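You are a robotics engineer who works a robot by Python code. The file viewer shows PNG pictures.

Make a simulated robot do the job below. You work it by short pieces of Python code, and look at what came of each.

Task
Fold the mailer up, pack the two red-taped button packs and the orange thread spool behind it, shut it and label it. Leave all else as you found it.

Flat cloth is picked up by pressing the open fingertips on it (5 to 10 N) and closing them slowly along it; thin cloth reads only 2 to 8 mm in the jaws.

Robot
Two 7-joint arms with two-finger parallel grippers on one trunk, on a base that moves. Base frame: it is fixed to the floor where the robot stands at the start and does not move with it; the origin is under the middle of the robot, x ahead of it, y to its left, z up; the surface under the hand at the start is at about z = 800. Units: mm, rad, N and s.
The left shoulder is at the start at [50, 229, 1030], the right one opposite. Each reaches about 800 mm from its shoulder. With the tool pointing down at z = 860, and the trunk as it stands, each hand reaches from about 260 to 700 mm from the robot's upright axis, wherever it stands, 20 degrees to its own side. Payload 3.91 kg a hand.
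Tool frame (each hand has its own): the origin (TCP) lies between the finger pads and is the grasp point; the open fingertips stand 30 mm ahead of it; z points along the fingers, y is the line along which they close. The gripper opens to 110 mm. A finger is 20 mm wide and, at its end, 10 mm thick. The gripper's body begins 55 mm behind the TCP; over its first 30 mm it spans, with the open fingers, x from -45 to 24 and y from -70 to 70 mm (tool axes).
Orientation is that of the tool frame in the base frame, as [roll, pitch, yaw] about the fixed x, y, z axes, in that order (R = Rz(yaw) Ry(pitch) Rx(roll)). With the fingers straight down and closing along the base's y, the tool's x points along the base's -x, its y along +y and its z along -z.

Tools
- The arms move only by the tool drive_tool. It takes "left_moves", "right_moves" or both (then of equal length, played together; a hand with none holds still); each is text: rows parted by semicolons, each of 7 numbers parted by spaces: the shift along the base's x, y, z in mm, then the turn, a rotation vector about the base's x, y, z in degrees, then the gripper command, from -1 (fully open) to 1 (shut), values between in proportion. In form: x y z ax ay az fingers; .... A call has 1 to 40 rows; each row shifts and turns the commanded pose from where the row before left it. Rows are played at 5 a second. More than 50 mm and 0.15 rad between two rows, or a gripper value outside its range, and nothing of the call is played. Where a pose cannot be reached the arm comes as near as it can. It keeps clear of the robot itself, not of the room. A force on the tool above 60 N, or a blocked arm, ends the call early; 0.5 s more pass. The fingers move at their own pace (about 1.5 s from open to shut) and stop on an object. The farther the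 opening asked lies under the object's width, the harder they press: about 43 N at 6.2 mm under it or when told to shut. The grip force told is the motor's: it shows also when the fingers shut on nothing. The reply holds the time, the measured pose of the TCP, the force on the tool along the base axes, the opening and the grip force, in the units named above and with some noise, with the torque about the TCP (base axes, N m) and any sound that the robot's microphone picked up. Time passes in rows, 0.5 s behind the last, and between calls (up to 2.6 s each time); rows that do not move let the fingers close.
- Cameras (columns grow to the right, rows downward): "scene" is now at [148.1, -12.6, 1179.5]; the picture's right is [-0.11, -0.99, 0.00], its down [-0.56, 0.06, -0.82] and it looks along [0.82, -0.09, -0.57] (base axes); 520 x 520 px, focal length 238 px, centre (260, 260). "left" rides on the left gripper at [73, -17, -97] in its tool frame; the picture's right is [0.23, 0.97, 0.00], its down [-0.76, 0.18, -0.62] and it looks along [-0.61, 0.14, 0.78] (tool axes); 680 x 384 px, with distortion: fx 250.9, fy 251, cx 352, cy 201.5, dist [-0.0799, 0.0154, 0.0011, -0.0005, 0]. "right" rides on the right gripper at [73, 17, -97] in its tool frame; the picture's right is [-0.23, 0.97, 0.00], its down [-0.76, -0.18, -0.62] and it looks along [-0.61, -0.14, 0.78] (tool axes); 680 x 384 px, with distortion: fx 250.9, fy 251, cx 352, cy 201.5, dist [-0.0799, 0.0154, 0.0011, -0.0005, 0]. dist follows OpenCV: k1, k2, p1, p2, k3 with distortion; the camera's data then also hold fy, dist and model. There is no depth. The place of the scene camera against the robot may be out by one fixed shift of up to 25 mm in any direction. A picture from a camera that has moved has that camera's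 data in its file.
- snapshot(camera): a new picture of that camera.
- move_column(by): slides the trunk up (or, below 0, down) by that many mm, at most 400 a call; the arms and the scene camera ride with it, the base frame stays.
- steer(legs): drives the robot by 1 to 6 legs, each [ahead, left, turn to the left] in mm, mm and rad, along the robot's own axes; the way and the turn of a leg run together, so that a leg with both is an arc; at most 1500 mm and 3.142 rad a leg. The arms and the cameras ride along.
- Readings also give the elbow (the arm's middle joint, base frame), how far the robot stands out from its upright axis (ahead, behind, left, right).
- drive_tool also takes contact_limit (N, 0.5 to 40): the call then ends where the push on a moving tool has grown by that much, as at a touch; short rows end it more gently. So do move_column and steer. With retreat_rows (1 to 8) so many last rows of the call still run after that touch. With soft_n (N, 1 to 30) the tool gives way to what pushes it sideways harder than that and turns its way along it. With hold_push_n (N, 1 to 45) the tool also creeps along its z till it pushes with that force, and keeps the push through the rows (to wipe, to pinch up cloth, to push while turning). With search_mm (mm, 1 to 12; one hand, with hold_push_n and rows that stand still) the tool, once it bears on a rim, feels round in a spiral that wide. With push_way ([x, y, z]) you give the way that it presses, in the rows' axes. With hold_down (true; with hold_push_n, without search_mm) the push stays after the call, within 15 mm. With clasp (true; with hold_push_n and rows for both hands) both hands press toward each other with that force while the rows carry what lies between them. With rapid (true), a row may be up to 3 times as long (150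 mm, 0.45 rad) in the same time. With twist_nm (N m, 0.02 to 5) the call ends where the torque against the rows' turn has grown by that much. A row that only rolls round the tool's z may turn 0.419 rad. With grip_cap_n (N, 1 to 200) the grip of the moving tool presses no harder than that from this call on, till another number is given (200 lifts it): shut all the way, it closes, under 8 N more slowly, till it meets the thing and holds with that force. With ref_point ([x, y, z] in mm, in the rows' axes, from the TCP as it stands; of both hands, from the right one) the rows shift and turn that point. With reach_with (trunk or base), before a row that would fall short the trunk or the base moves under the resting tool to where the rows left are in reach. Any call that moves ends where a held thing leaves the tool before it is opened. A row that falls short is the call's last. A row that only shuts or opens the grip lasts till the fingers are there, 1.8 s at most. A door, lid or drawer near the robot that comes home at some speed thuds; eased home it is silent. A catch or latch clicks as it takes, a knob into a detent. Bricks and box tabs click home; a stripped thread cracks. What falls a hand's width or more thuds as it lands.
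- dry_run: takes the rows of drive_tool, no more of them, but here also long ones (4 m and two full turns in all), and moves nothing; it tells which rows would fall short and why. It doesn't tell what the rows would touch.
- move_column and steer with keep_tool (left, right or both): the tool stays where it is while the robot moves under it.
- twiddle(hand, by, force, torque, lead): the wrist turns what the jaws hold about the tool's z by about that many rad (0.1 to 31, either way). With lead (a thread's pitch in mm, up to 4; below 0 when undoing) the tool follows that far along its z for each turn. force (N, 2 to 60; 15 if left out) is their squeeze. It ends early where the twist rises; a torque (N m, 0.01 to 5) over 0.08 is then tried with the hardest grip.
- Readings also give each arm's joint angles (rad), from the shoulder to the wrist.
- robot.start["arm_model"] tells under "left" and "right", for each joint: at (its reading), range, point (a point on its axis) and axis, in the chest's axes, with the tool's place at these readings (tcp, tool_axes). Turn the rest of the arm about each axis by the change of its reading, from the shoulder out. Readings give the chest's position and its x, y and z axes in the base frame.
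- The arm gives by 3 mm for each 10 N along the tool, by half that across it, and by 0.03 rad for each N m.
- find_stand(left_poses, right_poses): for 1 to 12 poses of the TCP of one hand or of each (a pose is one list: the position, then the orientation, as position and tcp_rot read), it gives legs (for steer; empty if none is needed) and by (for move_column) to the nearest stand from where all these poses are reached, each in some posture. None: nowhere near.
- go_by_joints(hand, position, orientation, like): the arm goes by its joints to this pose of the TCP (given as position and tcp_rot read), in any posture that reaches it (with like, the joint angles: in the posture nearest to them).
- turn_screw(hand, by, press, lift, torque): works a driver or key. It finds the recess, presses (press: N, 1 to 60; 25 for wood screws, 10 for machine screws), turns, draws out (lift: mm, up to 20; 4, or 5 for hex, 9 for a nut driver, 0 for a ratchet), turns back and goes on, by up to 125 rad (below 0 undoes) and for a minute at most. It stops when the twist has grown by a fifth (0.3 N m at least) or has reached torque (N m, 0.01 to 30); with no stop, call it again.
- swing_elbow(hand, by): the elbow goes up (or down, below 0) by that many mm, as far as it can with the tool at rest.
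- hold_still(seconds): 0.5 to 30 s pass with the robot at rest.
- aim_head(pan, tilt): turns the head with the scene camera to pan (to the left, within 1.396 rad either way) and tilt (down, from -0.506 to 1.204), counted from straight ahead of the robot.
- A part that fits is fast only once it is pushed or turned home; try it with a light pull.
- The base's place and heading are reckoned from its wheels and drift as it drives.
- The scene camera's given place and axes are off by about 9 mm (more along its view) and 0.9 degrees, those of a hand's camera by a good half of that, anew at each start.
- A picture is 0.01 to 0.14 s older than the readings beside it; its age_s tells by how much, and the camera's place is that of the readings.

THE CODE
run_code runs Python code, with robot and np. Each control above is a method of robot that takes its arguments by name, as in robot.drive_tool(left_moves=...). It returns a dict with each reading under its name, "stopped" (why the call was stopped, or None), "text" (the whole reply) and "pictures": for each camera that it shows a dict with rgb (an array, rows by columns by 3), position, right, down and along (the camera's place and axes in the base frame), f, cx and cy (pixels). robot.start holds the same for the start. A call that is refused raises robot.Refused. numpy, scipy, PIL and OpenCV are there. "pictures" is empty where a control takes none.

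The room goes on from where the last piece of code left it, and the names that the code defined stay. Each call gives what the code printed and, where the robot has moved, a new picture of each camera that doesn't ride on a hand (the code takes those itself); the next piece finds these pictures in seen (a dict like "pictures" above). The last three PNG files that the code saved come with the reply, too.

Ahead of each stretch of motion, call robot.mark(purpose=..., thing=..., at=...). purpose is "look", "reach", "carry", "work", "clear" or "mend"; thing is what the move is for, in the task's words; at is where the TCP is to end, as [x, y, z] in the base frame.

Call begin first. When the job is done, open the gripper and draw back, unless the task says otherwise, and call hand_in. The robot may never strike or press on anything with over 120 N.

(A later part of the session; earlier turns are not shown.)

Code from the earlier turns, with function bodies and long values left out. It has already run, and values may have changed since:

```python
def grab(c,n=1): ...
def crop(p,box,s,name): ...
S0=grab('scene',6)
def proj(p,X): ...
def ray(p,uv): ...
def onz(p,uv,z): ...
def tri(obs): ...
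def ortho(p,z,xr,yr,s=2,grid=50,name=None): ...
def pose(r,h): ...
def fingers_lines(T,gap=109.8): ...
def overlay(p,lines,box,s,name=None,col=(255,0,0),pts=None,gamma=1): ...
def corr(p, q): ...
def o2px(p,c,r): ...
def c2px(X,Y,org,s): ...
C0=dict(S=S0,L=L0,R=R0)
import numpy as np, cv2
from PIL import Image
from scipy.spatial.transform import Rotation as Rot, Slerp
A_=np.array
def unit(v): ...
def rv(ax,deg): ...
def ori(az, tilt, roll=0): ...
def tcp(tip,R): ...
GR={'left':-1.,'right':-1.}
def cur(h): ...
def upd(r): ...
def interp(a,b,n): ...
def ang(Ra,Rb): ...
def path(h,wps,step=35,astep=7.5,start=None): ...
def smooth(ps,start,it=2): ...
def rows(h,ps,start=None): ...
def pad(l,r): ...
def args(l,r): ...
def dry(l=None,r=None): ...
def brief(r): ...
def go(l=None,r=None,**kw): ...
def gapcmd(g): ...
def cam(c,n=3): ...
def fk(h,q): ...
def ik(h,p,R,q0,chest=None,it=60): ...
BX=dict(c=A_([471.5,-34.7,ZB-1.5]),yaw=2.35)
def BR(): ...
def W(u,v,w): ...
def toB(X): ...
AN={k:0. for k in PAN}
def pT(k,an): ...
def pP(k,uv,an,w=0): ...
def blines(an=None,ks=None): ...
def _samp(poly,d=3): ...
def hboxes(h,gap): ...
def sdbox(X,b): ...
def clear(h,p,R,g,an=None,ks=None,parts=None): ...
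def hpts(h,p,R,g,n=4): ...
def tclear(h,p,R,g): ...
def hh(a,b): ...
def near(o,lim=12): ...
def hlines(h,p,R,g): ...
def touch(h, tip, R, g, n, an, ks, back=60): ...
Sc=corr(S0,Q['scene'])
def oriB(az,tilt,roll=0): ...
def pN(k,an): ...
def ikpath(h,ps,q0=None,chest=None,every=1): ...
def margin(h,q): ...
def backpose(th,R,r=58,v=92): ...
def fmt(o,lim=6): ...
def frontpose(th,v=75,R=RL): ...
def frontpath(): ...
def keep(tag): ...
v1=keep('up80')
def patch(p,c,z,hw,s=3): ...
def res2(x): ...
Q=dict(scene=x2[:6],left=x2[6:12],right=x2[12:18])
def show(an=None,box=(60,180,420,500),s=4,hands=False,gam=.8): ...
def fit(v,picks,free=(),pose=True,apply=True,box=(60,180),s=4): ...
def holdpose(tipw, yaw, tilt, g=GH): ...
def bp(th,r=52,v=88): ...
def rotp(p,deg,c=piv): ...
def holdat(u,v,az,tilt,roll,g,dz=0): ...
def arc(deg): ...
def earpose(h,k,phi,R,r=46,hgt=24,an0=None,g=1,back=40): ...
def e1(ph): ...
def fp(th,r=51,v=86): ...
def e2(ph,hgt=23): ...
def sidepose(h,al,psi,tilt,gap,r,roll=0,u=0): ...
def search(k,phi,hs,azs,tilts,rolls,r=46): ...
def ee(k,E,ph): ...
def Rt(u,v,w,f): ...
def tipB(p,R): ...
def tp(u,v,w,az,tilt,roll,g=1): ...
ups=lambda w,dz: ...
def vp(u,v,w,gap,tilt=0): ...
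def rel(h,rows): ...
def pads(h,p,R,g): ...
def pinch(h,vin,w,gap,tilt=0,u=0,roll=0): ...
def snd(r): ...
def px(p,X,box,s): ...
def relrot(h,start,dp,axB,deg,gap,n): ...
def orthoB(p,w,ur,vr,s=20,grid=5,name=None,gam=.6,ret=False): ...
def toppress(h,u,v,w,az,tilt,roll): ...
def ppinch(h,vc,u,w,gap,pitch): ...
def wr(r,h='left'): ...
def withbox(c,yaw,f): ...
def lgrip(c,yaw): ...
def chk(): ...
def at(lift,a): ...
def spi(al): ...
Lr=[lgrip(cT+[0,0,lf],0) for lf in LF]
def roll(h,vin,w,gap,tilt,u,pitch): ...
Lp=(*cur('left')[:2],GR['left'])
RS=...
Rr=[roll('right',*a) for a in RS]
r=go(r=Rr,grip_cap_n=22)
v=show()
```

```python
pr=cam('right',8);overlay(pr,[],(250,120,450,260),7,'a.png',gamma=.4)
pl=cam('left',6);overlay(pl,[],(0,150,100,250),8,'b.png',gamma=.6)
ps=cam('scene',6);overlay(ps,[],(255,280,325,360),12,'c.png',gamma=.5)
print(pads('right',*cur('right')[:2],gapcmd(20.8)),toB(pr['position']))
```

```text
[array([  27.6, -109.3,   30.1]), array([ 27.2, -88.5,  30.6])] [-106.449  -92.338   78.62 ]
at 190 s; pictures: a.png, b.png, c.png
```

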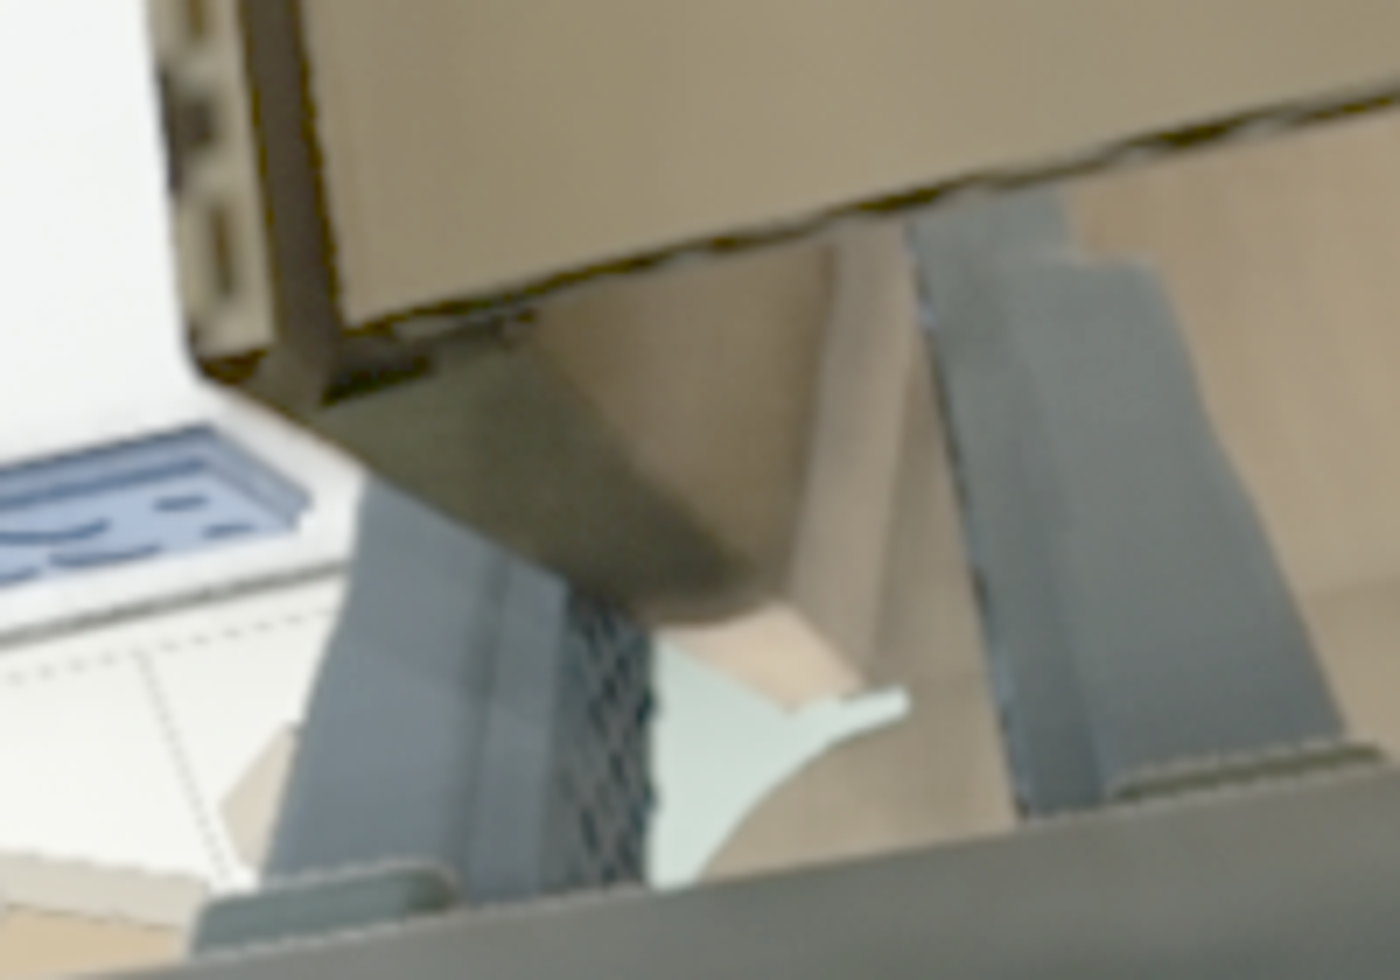

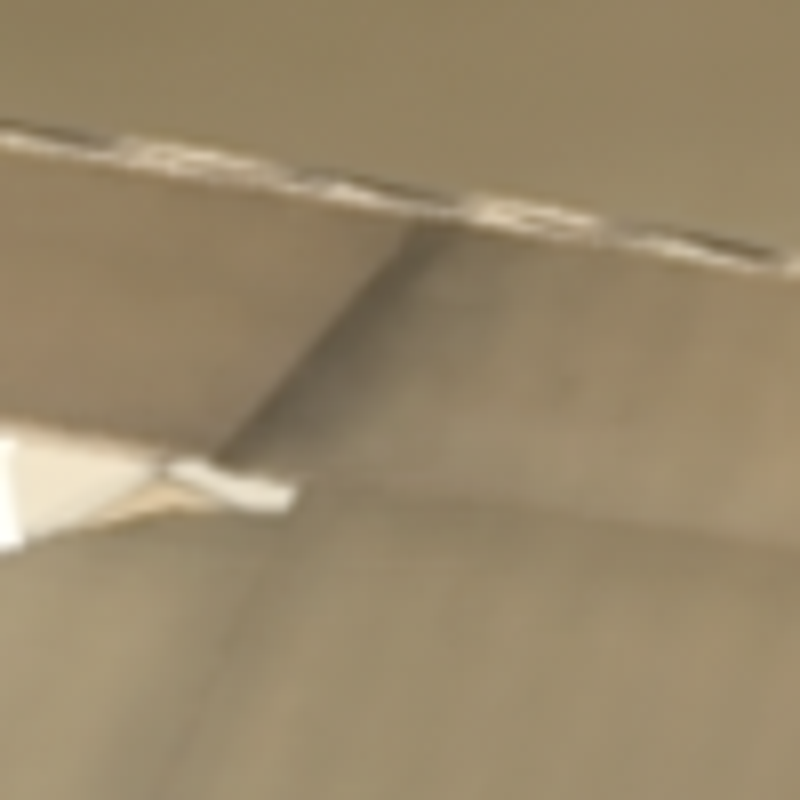

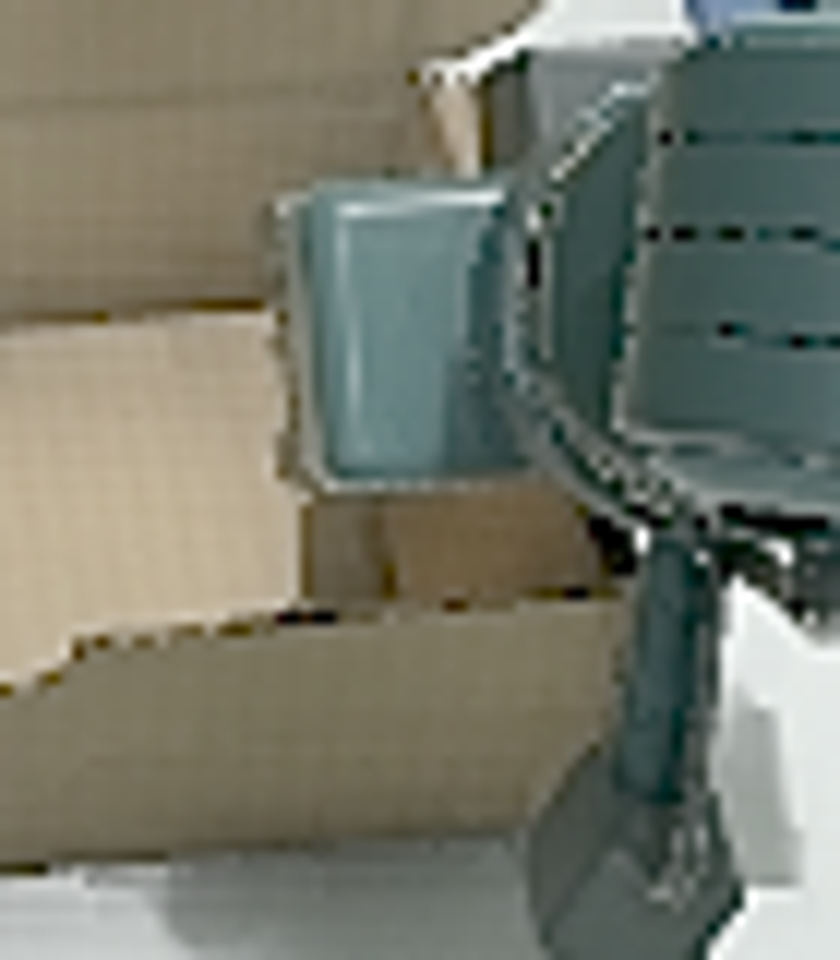

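```python
RS=[(88,22,26,0,29,42),(86.5,26,27.5,0,28,42),(86.5,27,27.5,0,28,42),(90,28.5,24.3,0,28,42),(93.5,29.5,21,0,28,42),(96.5,30,17.8,0,28,42),(99.5,30,14.6,0,28,42),(101.3,29.5,11.3,0,28,42),(101.3,29,11.3,0,28,42)]
Rr=[roll('right',*a) for a in RS]
robot.mark(purpose='work',thing='right inner wall of the mailer, out against the ears',at=[float(x) for x in Rr[-1][0]])
r=go(r=Rr);snd(r);wr(r);wr(r,'right');print(pads('right',*cur('right')[:2],gapcmd(r['right_finger_gap'])))
pr=cam('right',4);overlay(pr,[],(250,100,450,260),6,'a.png',gamma=.4)
```

```text
t 191.9 stopped: None | right joints allow a turn about the tool's z of: [5.236, -1.92]
  left [519.3  49.3 839.1] err [ 0.  -1.7  2. ] 0.8deg F [1.2, -8.0, 2.9] gap 9.1 29.4 q [1.721, 0.298, -2.129, 1.775, -2.257, 1.058, -1.332]
  right [ 518.4 -160.1  858.7] err [-1.4  3.   0.6] 0.6deg F [-0.4, 7.9, 0.2] gap 13.3 11.4 q [1.173, 0.789, -1.463, 1.997, -2.602, 1.276, -1.826]
extra: []
left F box [ 1.2 -8.   2.9] T box [-0.3   0.07  0.19] TCP [  8.2 105.5  37.6] contact u,v ~ None
right F box [-0.4  7.9  0.2] T box [0.34 0.04 0.1 ] TCP [   6.5 -103.9   57.2] contact u,v ~ None
[array([  26.7, -110.3,   34.9]), array([ 26.6, -97. ,  35. ])]
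at 192 s; pictures: scene, a.png
```

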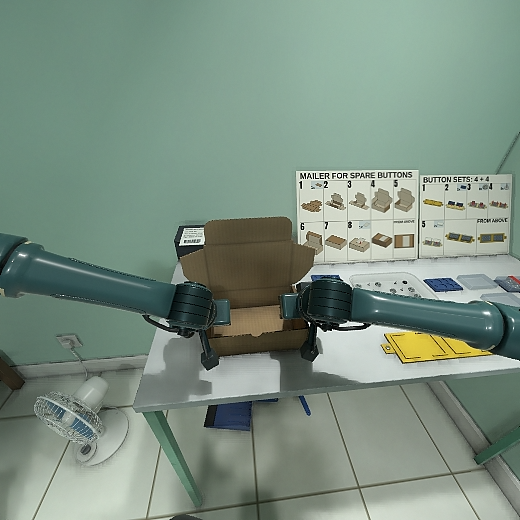

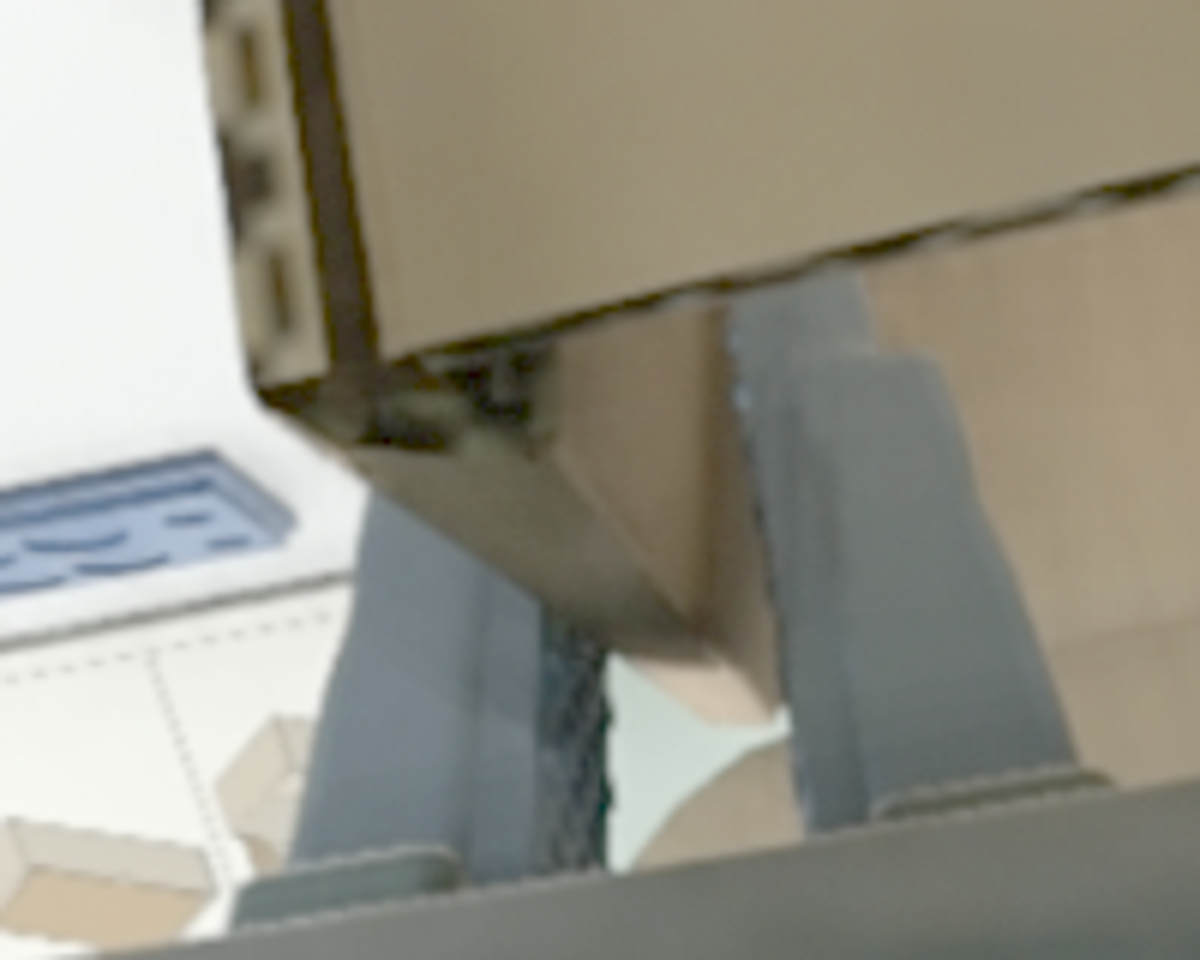

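```python
Rr=rel('right',[(0,0,1.5,5),(0,0,1,5),(0,.3,0,5),(0,0,0,5),(0,0,0,5)])
r=go(r=Rr,grip_cap_n=30);snd(r);wr(r);wr(r,'right');print(pads('right',*cur('right')[:2],gapcmd(r['right_finger_gap'])))
pr=cam('right',4);overlay(pr,[],(250,100,450,260),6,'a.png',gamma=.4)
```

```text
t 193.0 stopped: None | right joints allow a turn about the tool's z of: [5.236, -1.92]
  left [519.1  48.4 838.1] err [-0.2 -2.6  1. ] 0.7deg F [0.4, -6.2, 3.7] gap 9.1 29.2 q [1.723, 0.298, -2.131, 1.777, -2.257, 1.059, -1.333]
  right [ 517.8 -161.2  859.1] err [-2.   1.6 -1.5] 0.3deg F [-0.9, 7.2, -3.1] gap 9.2 23.2 q [1.175, 0.787, -1.464, 1.997, -2.606, 1.286, -1.826]
extra: []
left F box [ 0.4 -6.2  3.7] T box [-0.23  0.06  0.17] TCP [  8.  104.6  36.6] contact u,v ~ None
right F box [-0.9  7.2 -3.1] T box [-0.06 -0.06 -0.01] TCP [   5.9 -105.    57.6] contact u,v ~ None
[array([  26.1, -109.6,   35.4]), array([  26.1, -100.4,   35.4])]
at 193 s; pictures: scene, a.png
```

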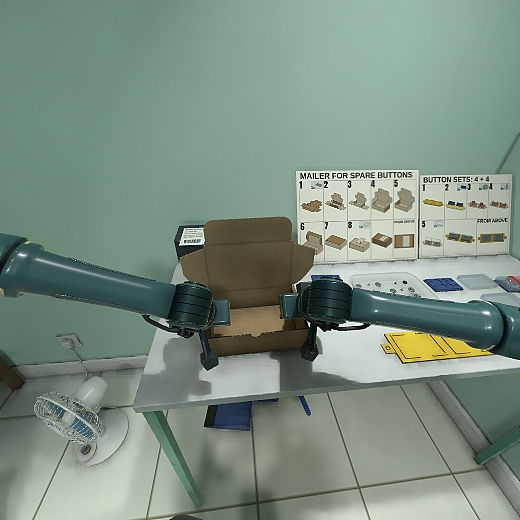

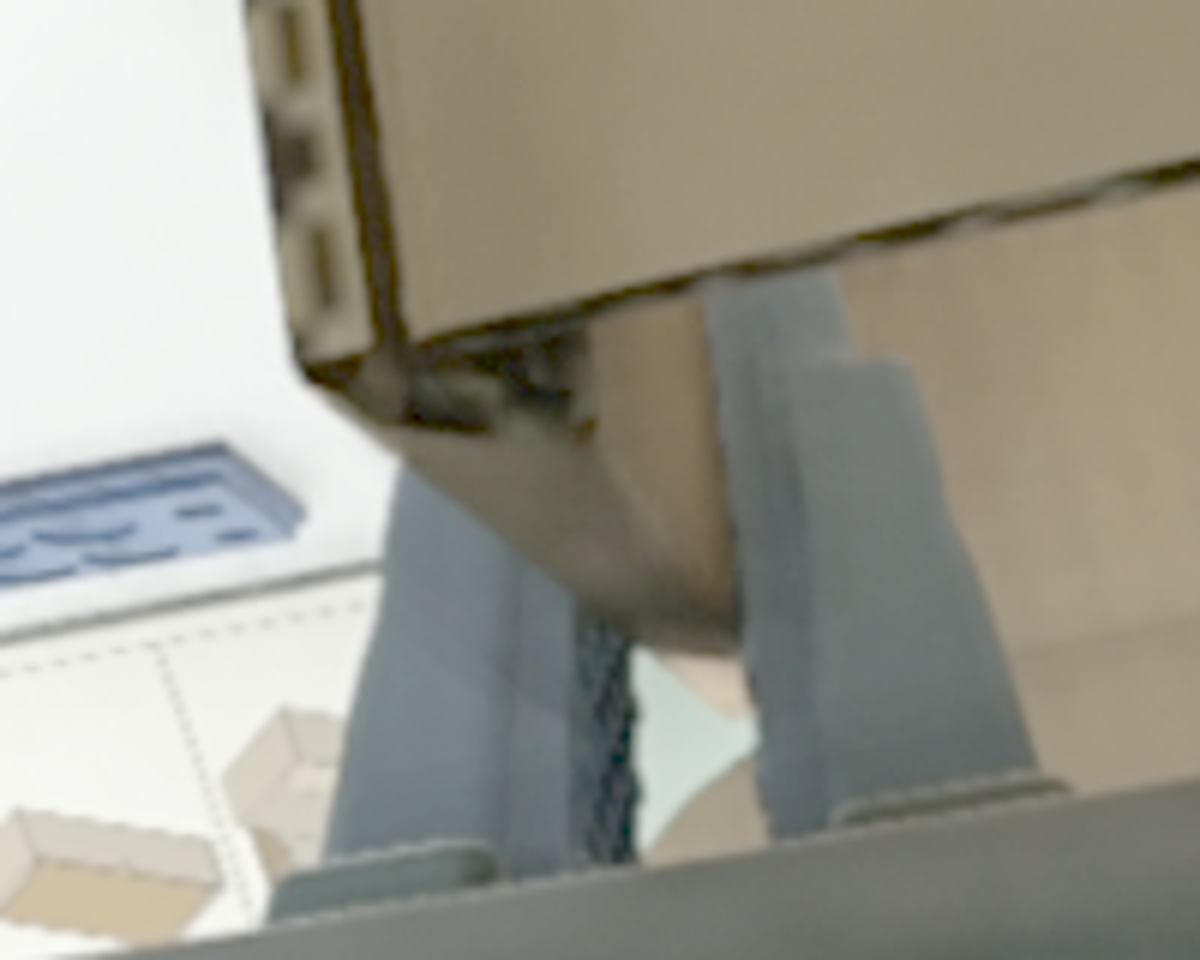

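```python
Rr=[ppinch('right',105.6,29,w,g,42) for w,g in [(36,11),(33,11),(27,11),(21,11),(16,11),(11,11),(7,11),(4,11),(3,6),(2.8,6),(2.6,6),(2.4,11),(2.2,11),(2,11)]]
robot.mark(purpose='work',thing='top of the right inner wall, pressed down with the palm edge',at=[float(x) for x in ppinch('right',105.6,29,13,10,39)[0]])
r=go(r=Rr,grip_cap_n=24);snd(r);wr(r);wr(r,'right');print(pads('right',*cur('right')[:2],gapcmd(r['right_finger_gap'])))
pr=cam('right',4);overlay(pr,[],(250,150,450,310),6,'a.png',gamma=.4)
```

```text
t 196.1 stopped: None | right joints allow a turn about the tool's z of: [5.236, -1.92] / heard: click, click
  left [518.3  50.6 839.1] err [-1.  -0.4  2. ] 0.5deg F [0.9, -3.3, 2.6] gap 9.0 30.0 q [1.723, 0.293, -2.135, 1.77, -2.25, 1.066, -1.337]
  right [ 519.  -160.4  838.9] err [-1.8  1.4 13.1] 1.0deg F [-3.3, 0.4, 24.9] gap 11.2 0.4 q [1.143, 0.768, -1.478, 1.951, -2.621, 1.257, -1.819]
extra: ['heard: click, click']
left F box [ 0.9 -3.3  2.6] T box [-0.03  0.12  0.11] TCP [  7.2 106.8  37.6] contact u,v ~ None
right F box [-3.3  0.4 24.9] T box [0.01 1.18 0.07] TCP [   7.1 -104.2   37.4] contact u,v ~ [ -40.3 -103.7]
[array([  26.8, -109.8,   14.8]), array([ 26.8, -98.6,  14.8])]
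at 196 s; pictures: scene, a.png
```

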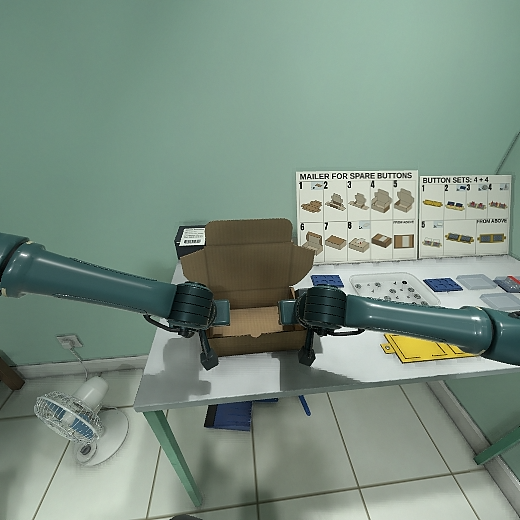

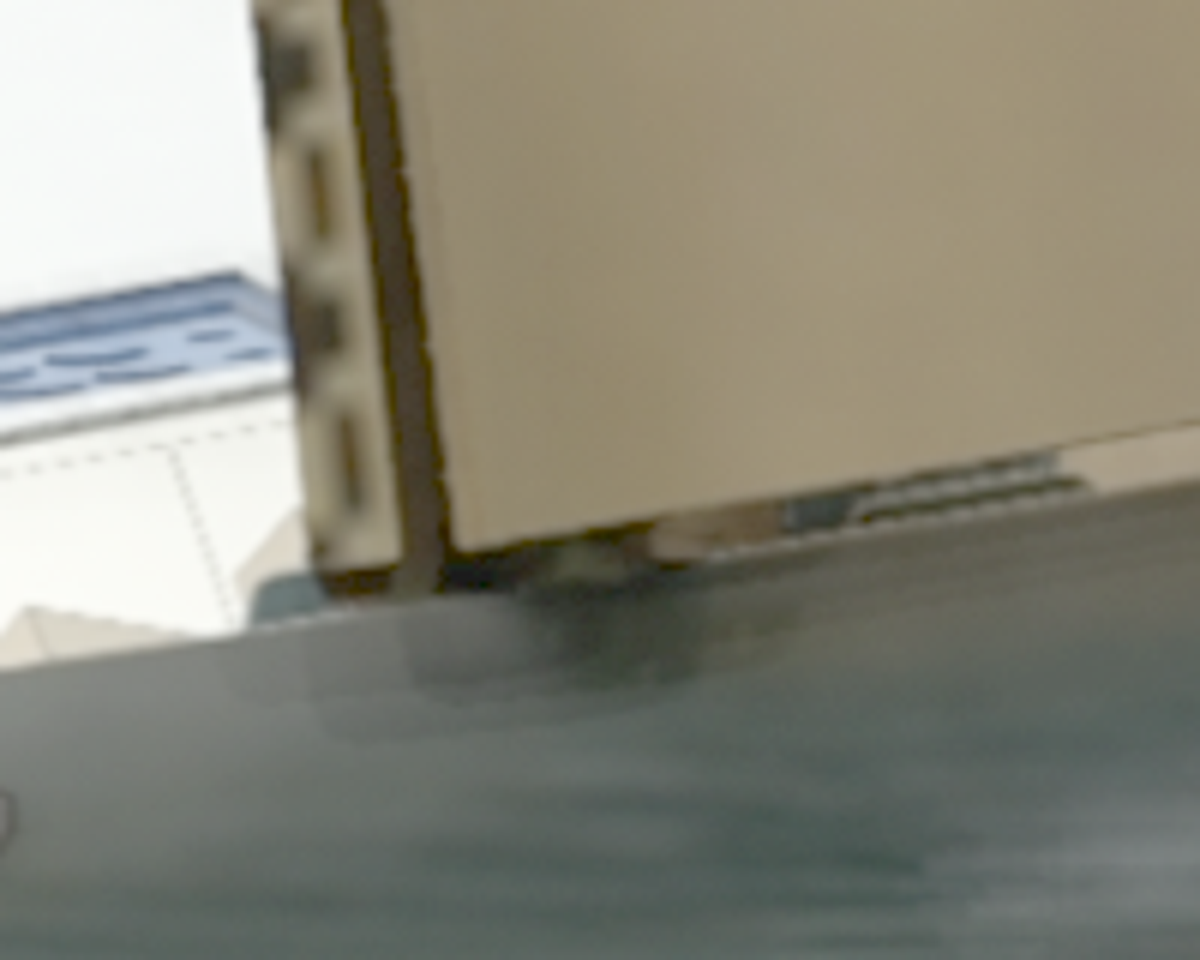

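```python
AN.update(sideR=90,topR=90,inR=90,feR=90,beR=90,front=89.5,back=89.5,lid=-1)
print(C0.keys(), S0['position'],Sc['position'])
overlay(Sc,[],(160,185,300,265),10,'a.png',gamma=.9)
ps=cam('scene',10)
overlay(ps,[],(400,255,520,335),12,'b.png',gamma=.9)
overlay(v1['S'],[],(160,195,300,275),10,'c.png',gamma=.9)
```

```text
dict_keys(['S', 'L', 'R']) [ 148.1  -12.6 1179.5] [ 139.773  -23.967 1176.087]
at 196 s; pictures: a.png, b.png, c.png
```

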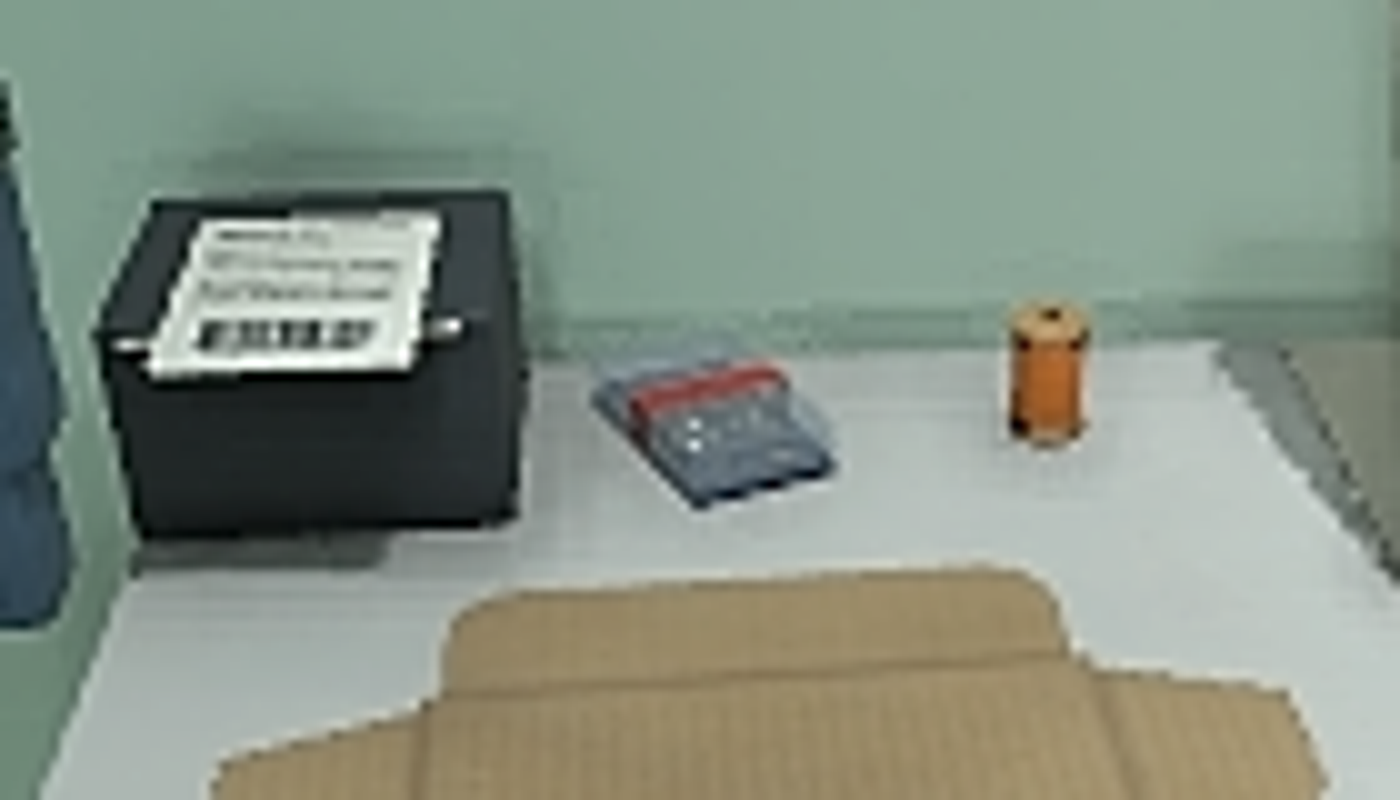

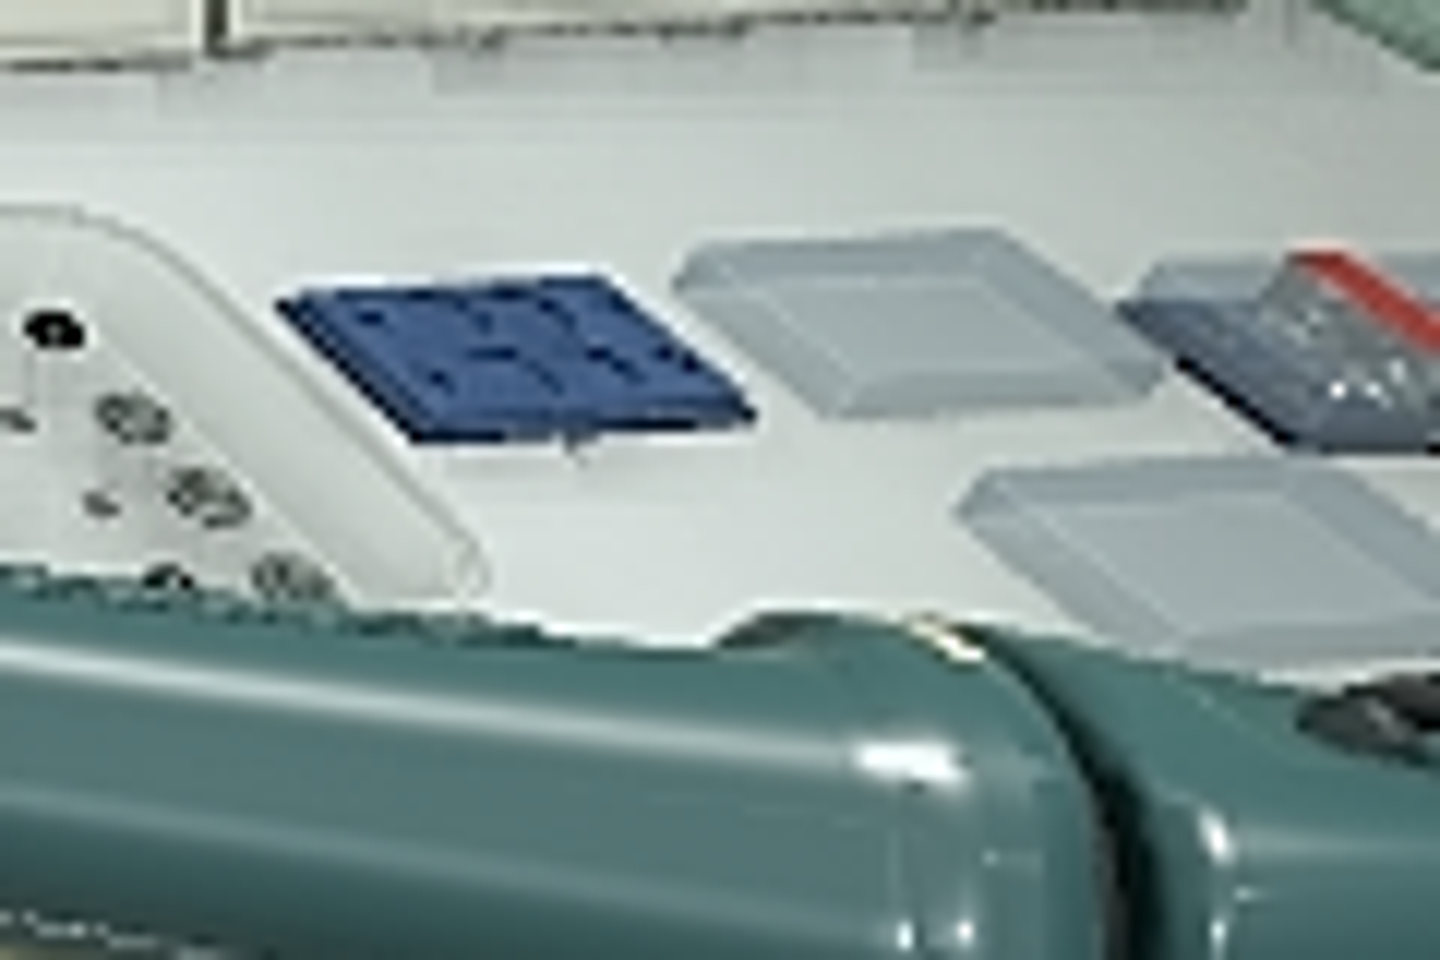

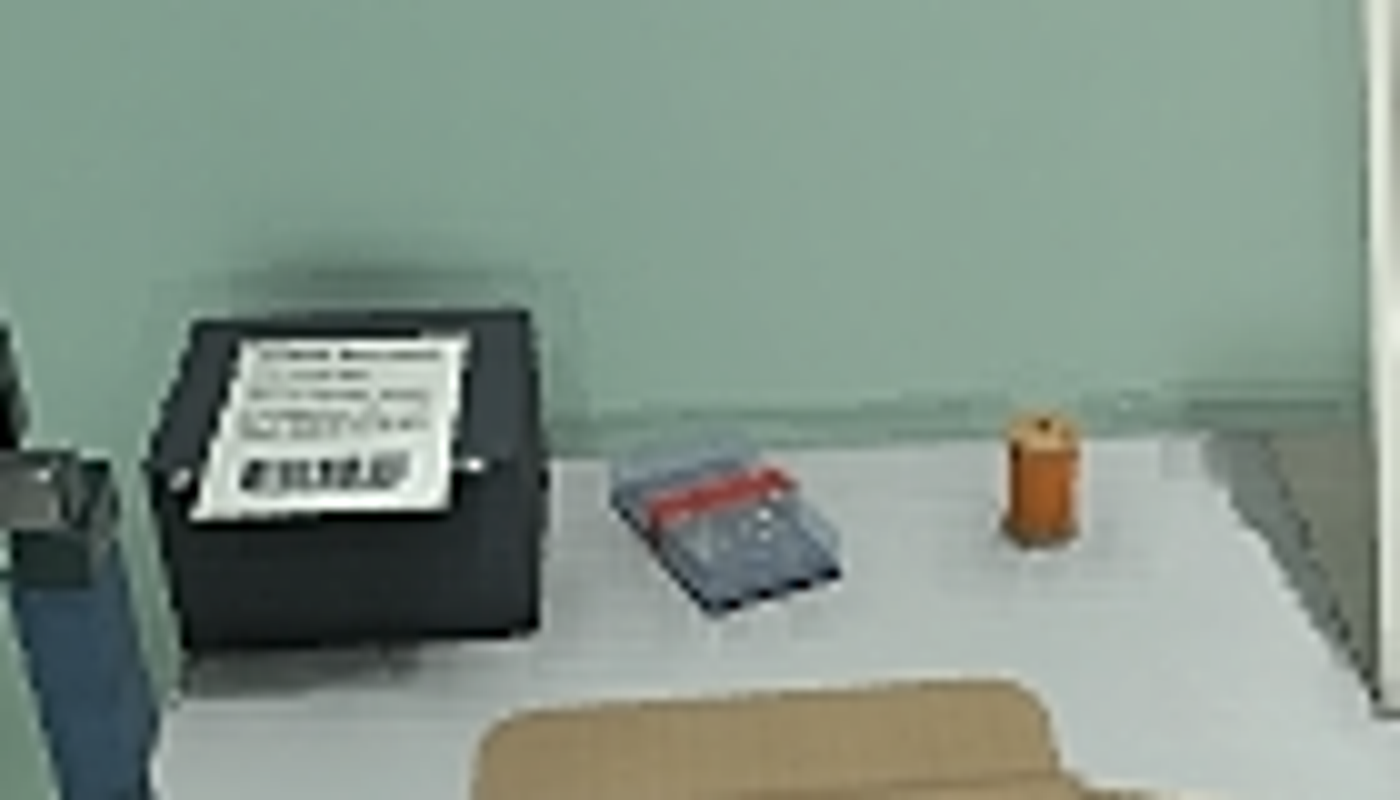

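```python
robot.mark(purpose='look',thing='second red-taped button pack and the floor to the right',at=[float(x) for x in cur('right')[0]])
r=robot.aim_head(pan=-0.62,tilt=0.85);upd(r);brief(r)
ps2=cam('scene',8);overlay(ps2,[],(0,0,520,520),2.6,'a.png',gamma=.8)
ortho(ps2,802,(330,980),(-1200,-200),1.3,50,'b.png')
```

```text
t 197.4 stopped: None | 
  left [518.2  50.6 839.1] err [-1.1 -0.4  2. ] 0.5deg F [1.5, -2.6, 2.6] gap 9.0 29.8 q [1.723, 0.293, -2.135, 1.77, -2.25, 1.066, -1.337]
  right [ 519.  -160.4  838.8] err [-1.8  1.4 13. ] 1.1deg F [-3.1, 0.7, 23.3] gap 11.3 0.0 q [1.143, 0.768, -1.478, 1.95, -2.62, 1.257, -1.819]
at 197 s; pictures: scene, a.png, b.png
```

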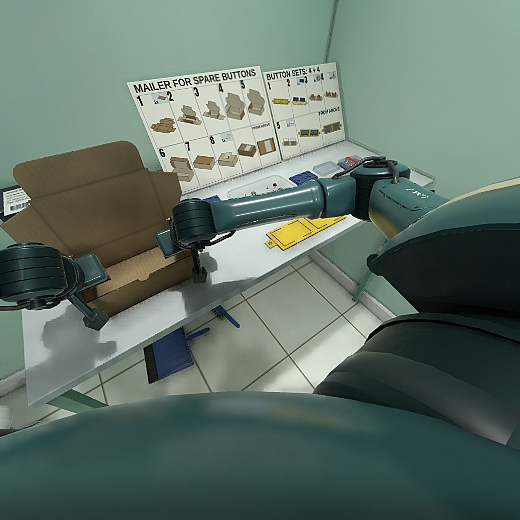

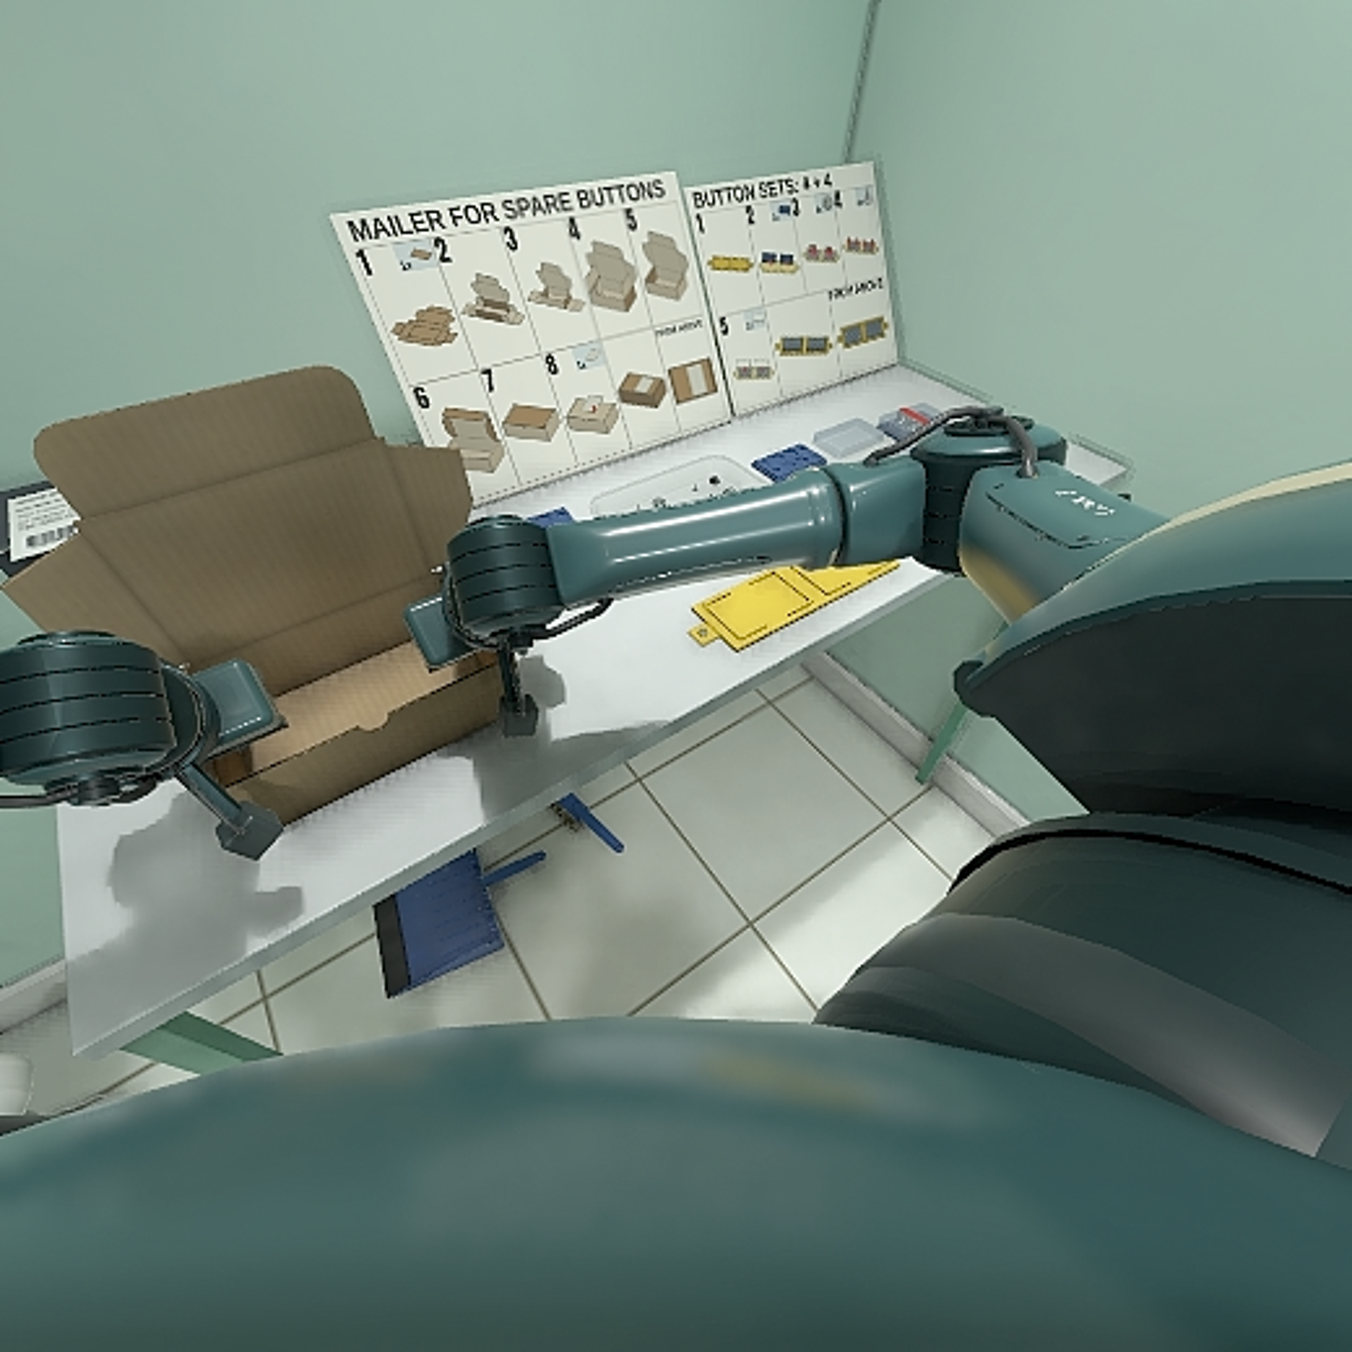

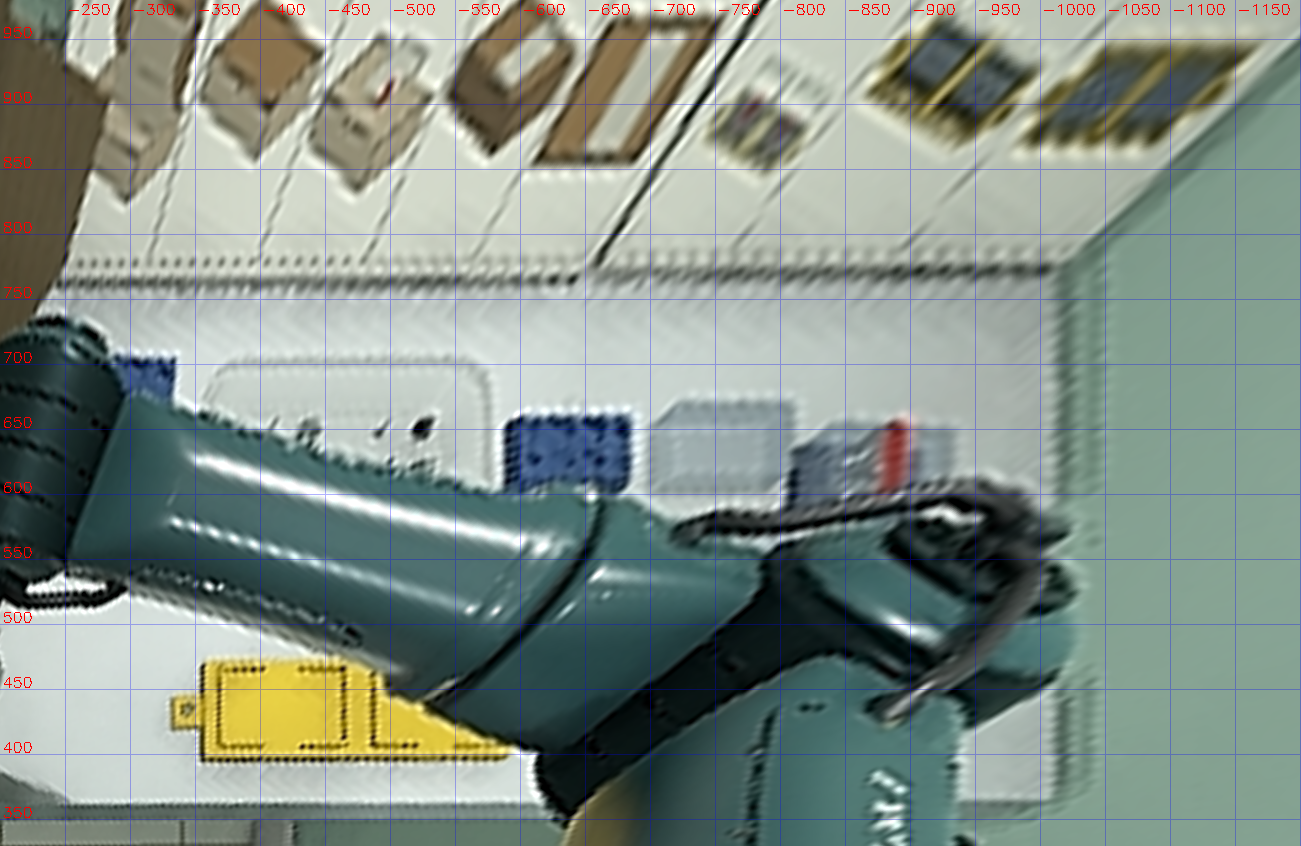

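```python
a=ortho(ps,802,(440,720),(-950,-650),3,50);b=ortho(ps2,802,(440,720),(-950,-650),3,50)
Image.fromarray(np.concatenate([a,b],1)).save('a.png')
S1=corr(v1['S'],Q['scene']) if True else None
print(S1['position'],Sc['position'],v1['S']['position'])
a=ortho(S1,802,(780,1000),(-180,100),3,50);b=ortho(Sc,802,(780,1000),(-180,100),3,50)
Image.fromarray(np.concatenate([a,b],1)).save('b.png')
A1=lambda x,y:c2px(x,y,(160,195),10);A0=lambda x,y:c2px(x,y,(160,185),10)
for nm,p0,p1 in [('pack near-left',(697,507),(710,615)),('pack near-right',(836,472),(843,577)),('pack far-left',(592,402),(610,498)),('spool top',(1050,317),(1045,427)),('label near-left',(148,378),(191,521)),('label near-right',(413,369),(450,510)),('label far-left',(203,219),(244,342)),('label far-right',(440,211),(470,334)),('printer front-left bottom',(140,545),(183,650)),('printer front-right bottom',(518,525),(540,632)),('printer far-left top',(153,202),(192,322)),('printer far-right top',(508,190),(530,310)),('tape left top',(632,392),(650,497)),('tape right top',(787,372),(797,478))]:
    X,e=tri([(Sc,A0(*p0)),(S1,A1(*p1))]);print(nm,X.round(),e,'on800',onz(S1,A1(*p1),800).round(),onz(Sc,A0(*p0),800).round())
```

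```text
[ 138.178  -23.912 1256.781] [ 139.773  -23.967 1176.087] [ 148.1  -12.7 1261.5]
pack near-left [894.  -4. 764.] [array([ 0.1, -0. ]), array([-0.1,  0. ])] on800 [840.  -6. 800.] [829.  -5. 800.]
pack near-right [917. -55. 764.] [array([ 0.2, -0. ]), array([-0.2,  0. ])] on800 [861. -53. 800.] [850. -52. 800.]
pack far-left [1002.   37.  754.] [array([ 0.2, -0. ]), array([-0.1,  0. ])] on800 [923.  31. 800.] [908.  31. 800.]
spool top [ 956. -137.  806.] [array([0.1, 0. ]), array([-0.1, -0. ])] on800 [ 967. -139.  800.] [ 969. -139.  800.]
label near-left [836. 161. 848.] [array([-0.2,  0. ]), array([ 0.1, -0. ])] on800 [918. 184. 800.] [938. 188. 800.]
label near-right [832.  79. 851.] [array([ 0.4, -0. ]), array([-0.4,  0.1])] on800 [919.  90. 800.] [939.  96. 800.]
label far-left [972. 166. 845.] [array([ 0.2, -0. ]), array([-0.2,  0. ])] on800 [1064.  187.  800.] [1086.  193.  800.]
label far-right [966.  82. 849.] [array([ 0.3, -0. ]), array([-0.3,  0. ])] on800 [1065.   94.  800.] [1089.   99.  800.]
printer front-left bottom [910. 195. 749.] [array([ 0.2, -0. ]), array([-0.2,  0. ])] on800 [832. 172. 800.] [817. 169. 800.]
printer front-right bottom [897.  60. 758.] [array([ 0.1, -0. ]), array([-0.1,  0. ])] on800 [834.  53. 800.] [821.  52. 800.]
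printer far-left top [997. 190. 842.] [array([-0.,  0.]), array([ 0., -0.])] on800 [1085.  211.  800.] [1106.  217.  800.]
printer far-right top [988.  60. 847.] [array([ 0.1, -0. ]), array([-0.1,  0. ])] on800 [1087.   70.  800.] [1111.   73.  800.]
tape left top [960.  19. 778.] [array([ 0.2, -0. ]), array([-0.2,  0. ])] on800 [923.  16. 800.] [915.  17. 800.]
tape right top [959. -39. 785.] [array([ 0.2, -0. ]), array([-0.2,  0. ])] on800 [933. -39. 800.] [928. -38. 800.]
at 197 s; pictures: a.png, b.png
```

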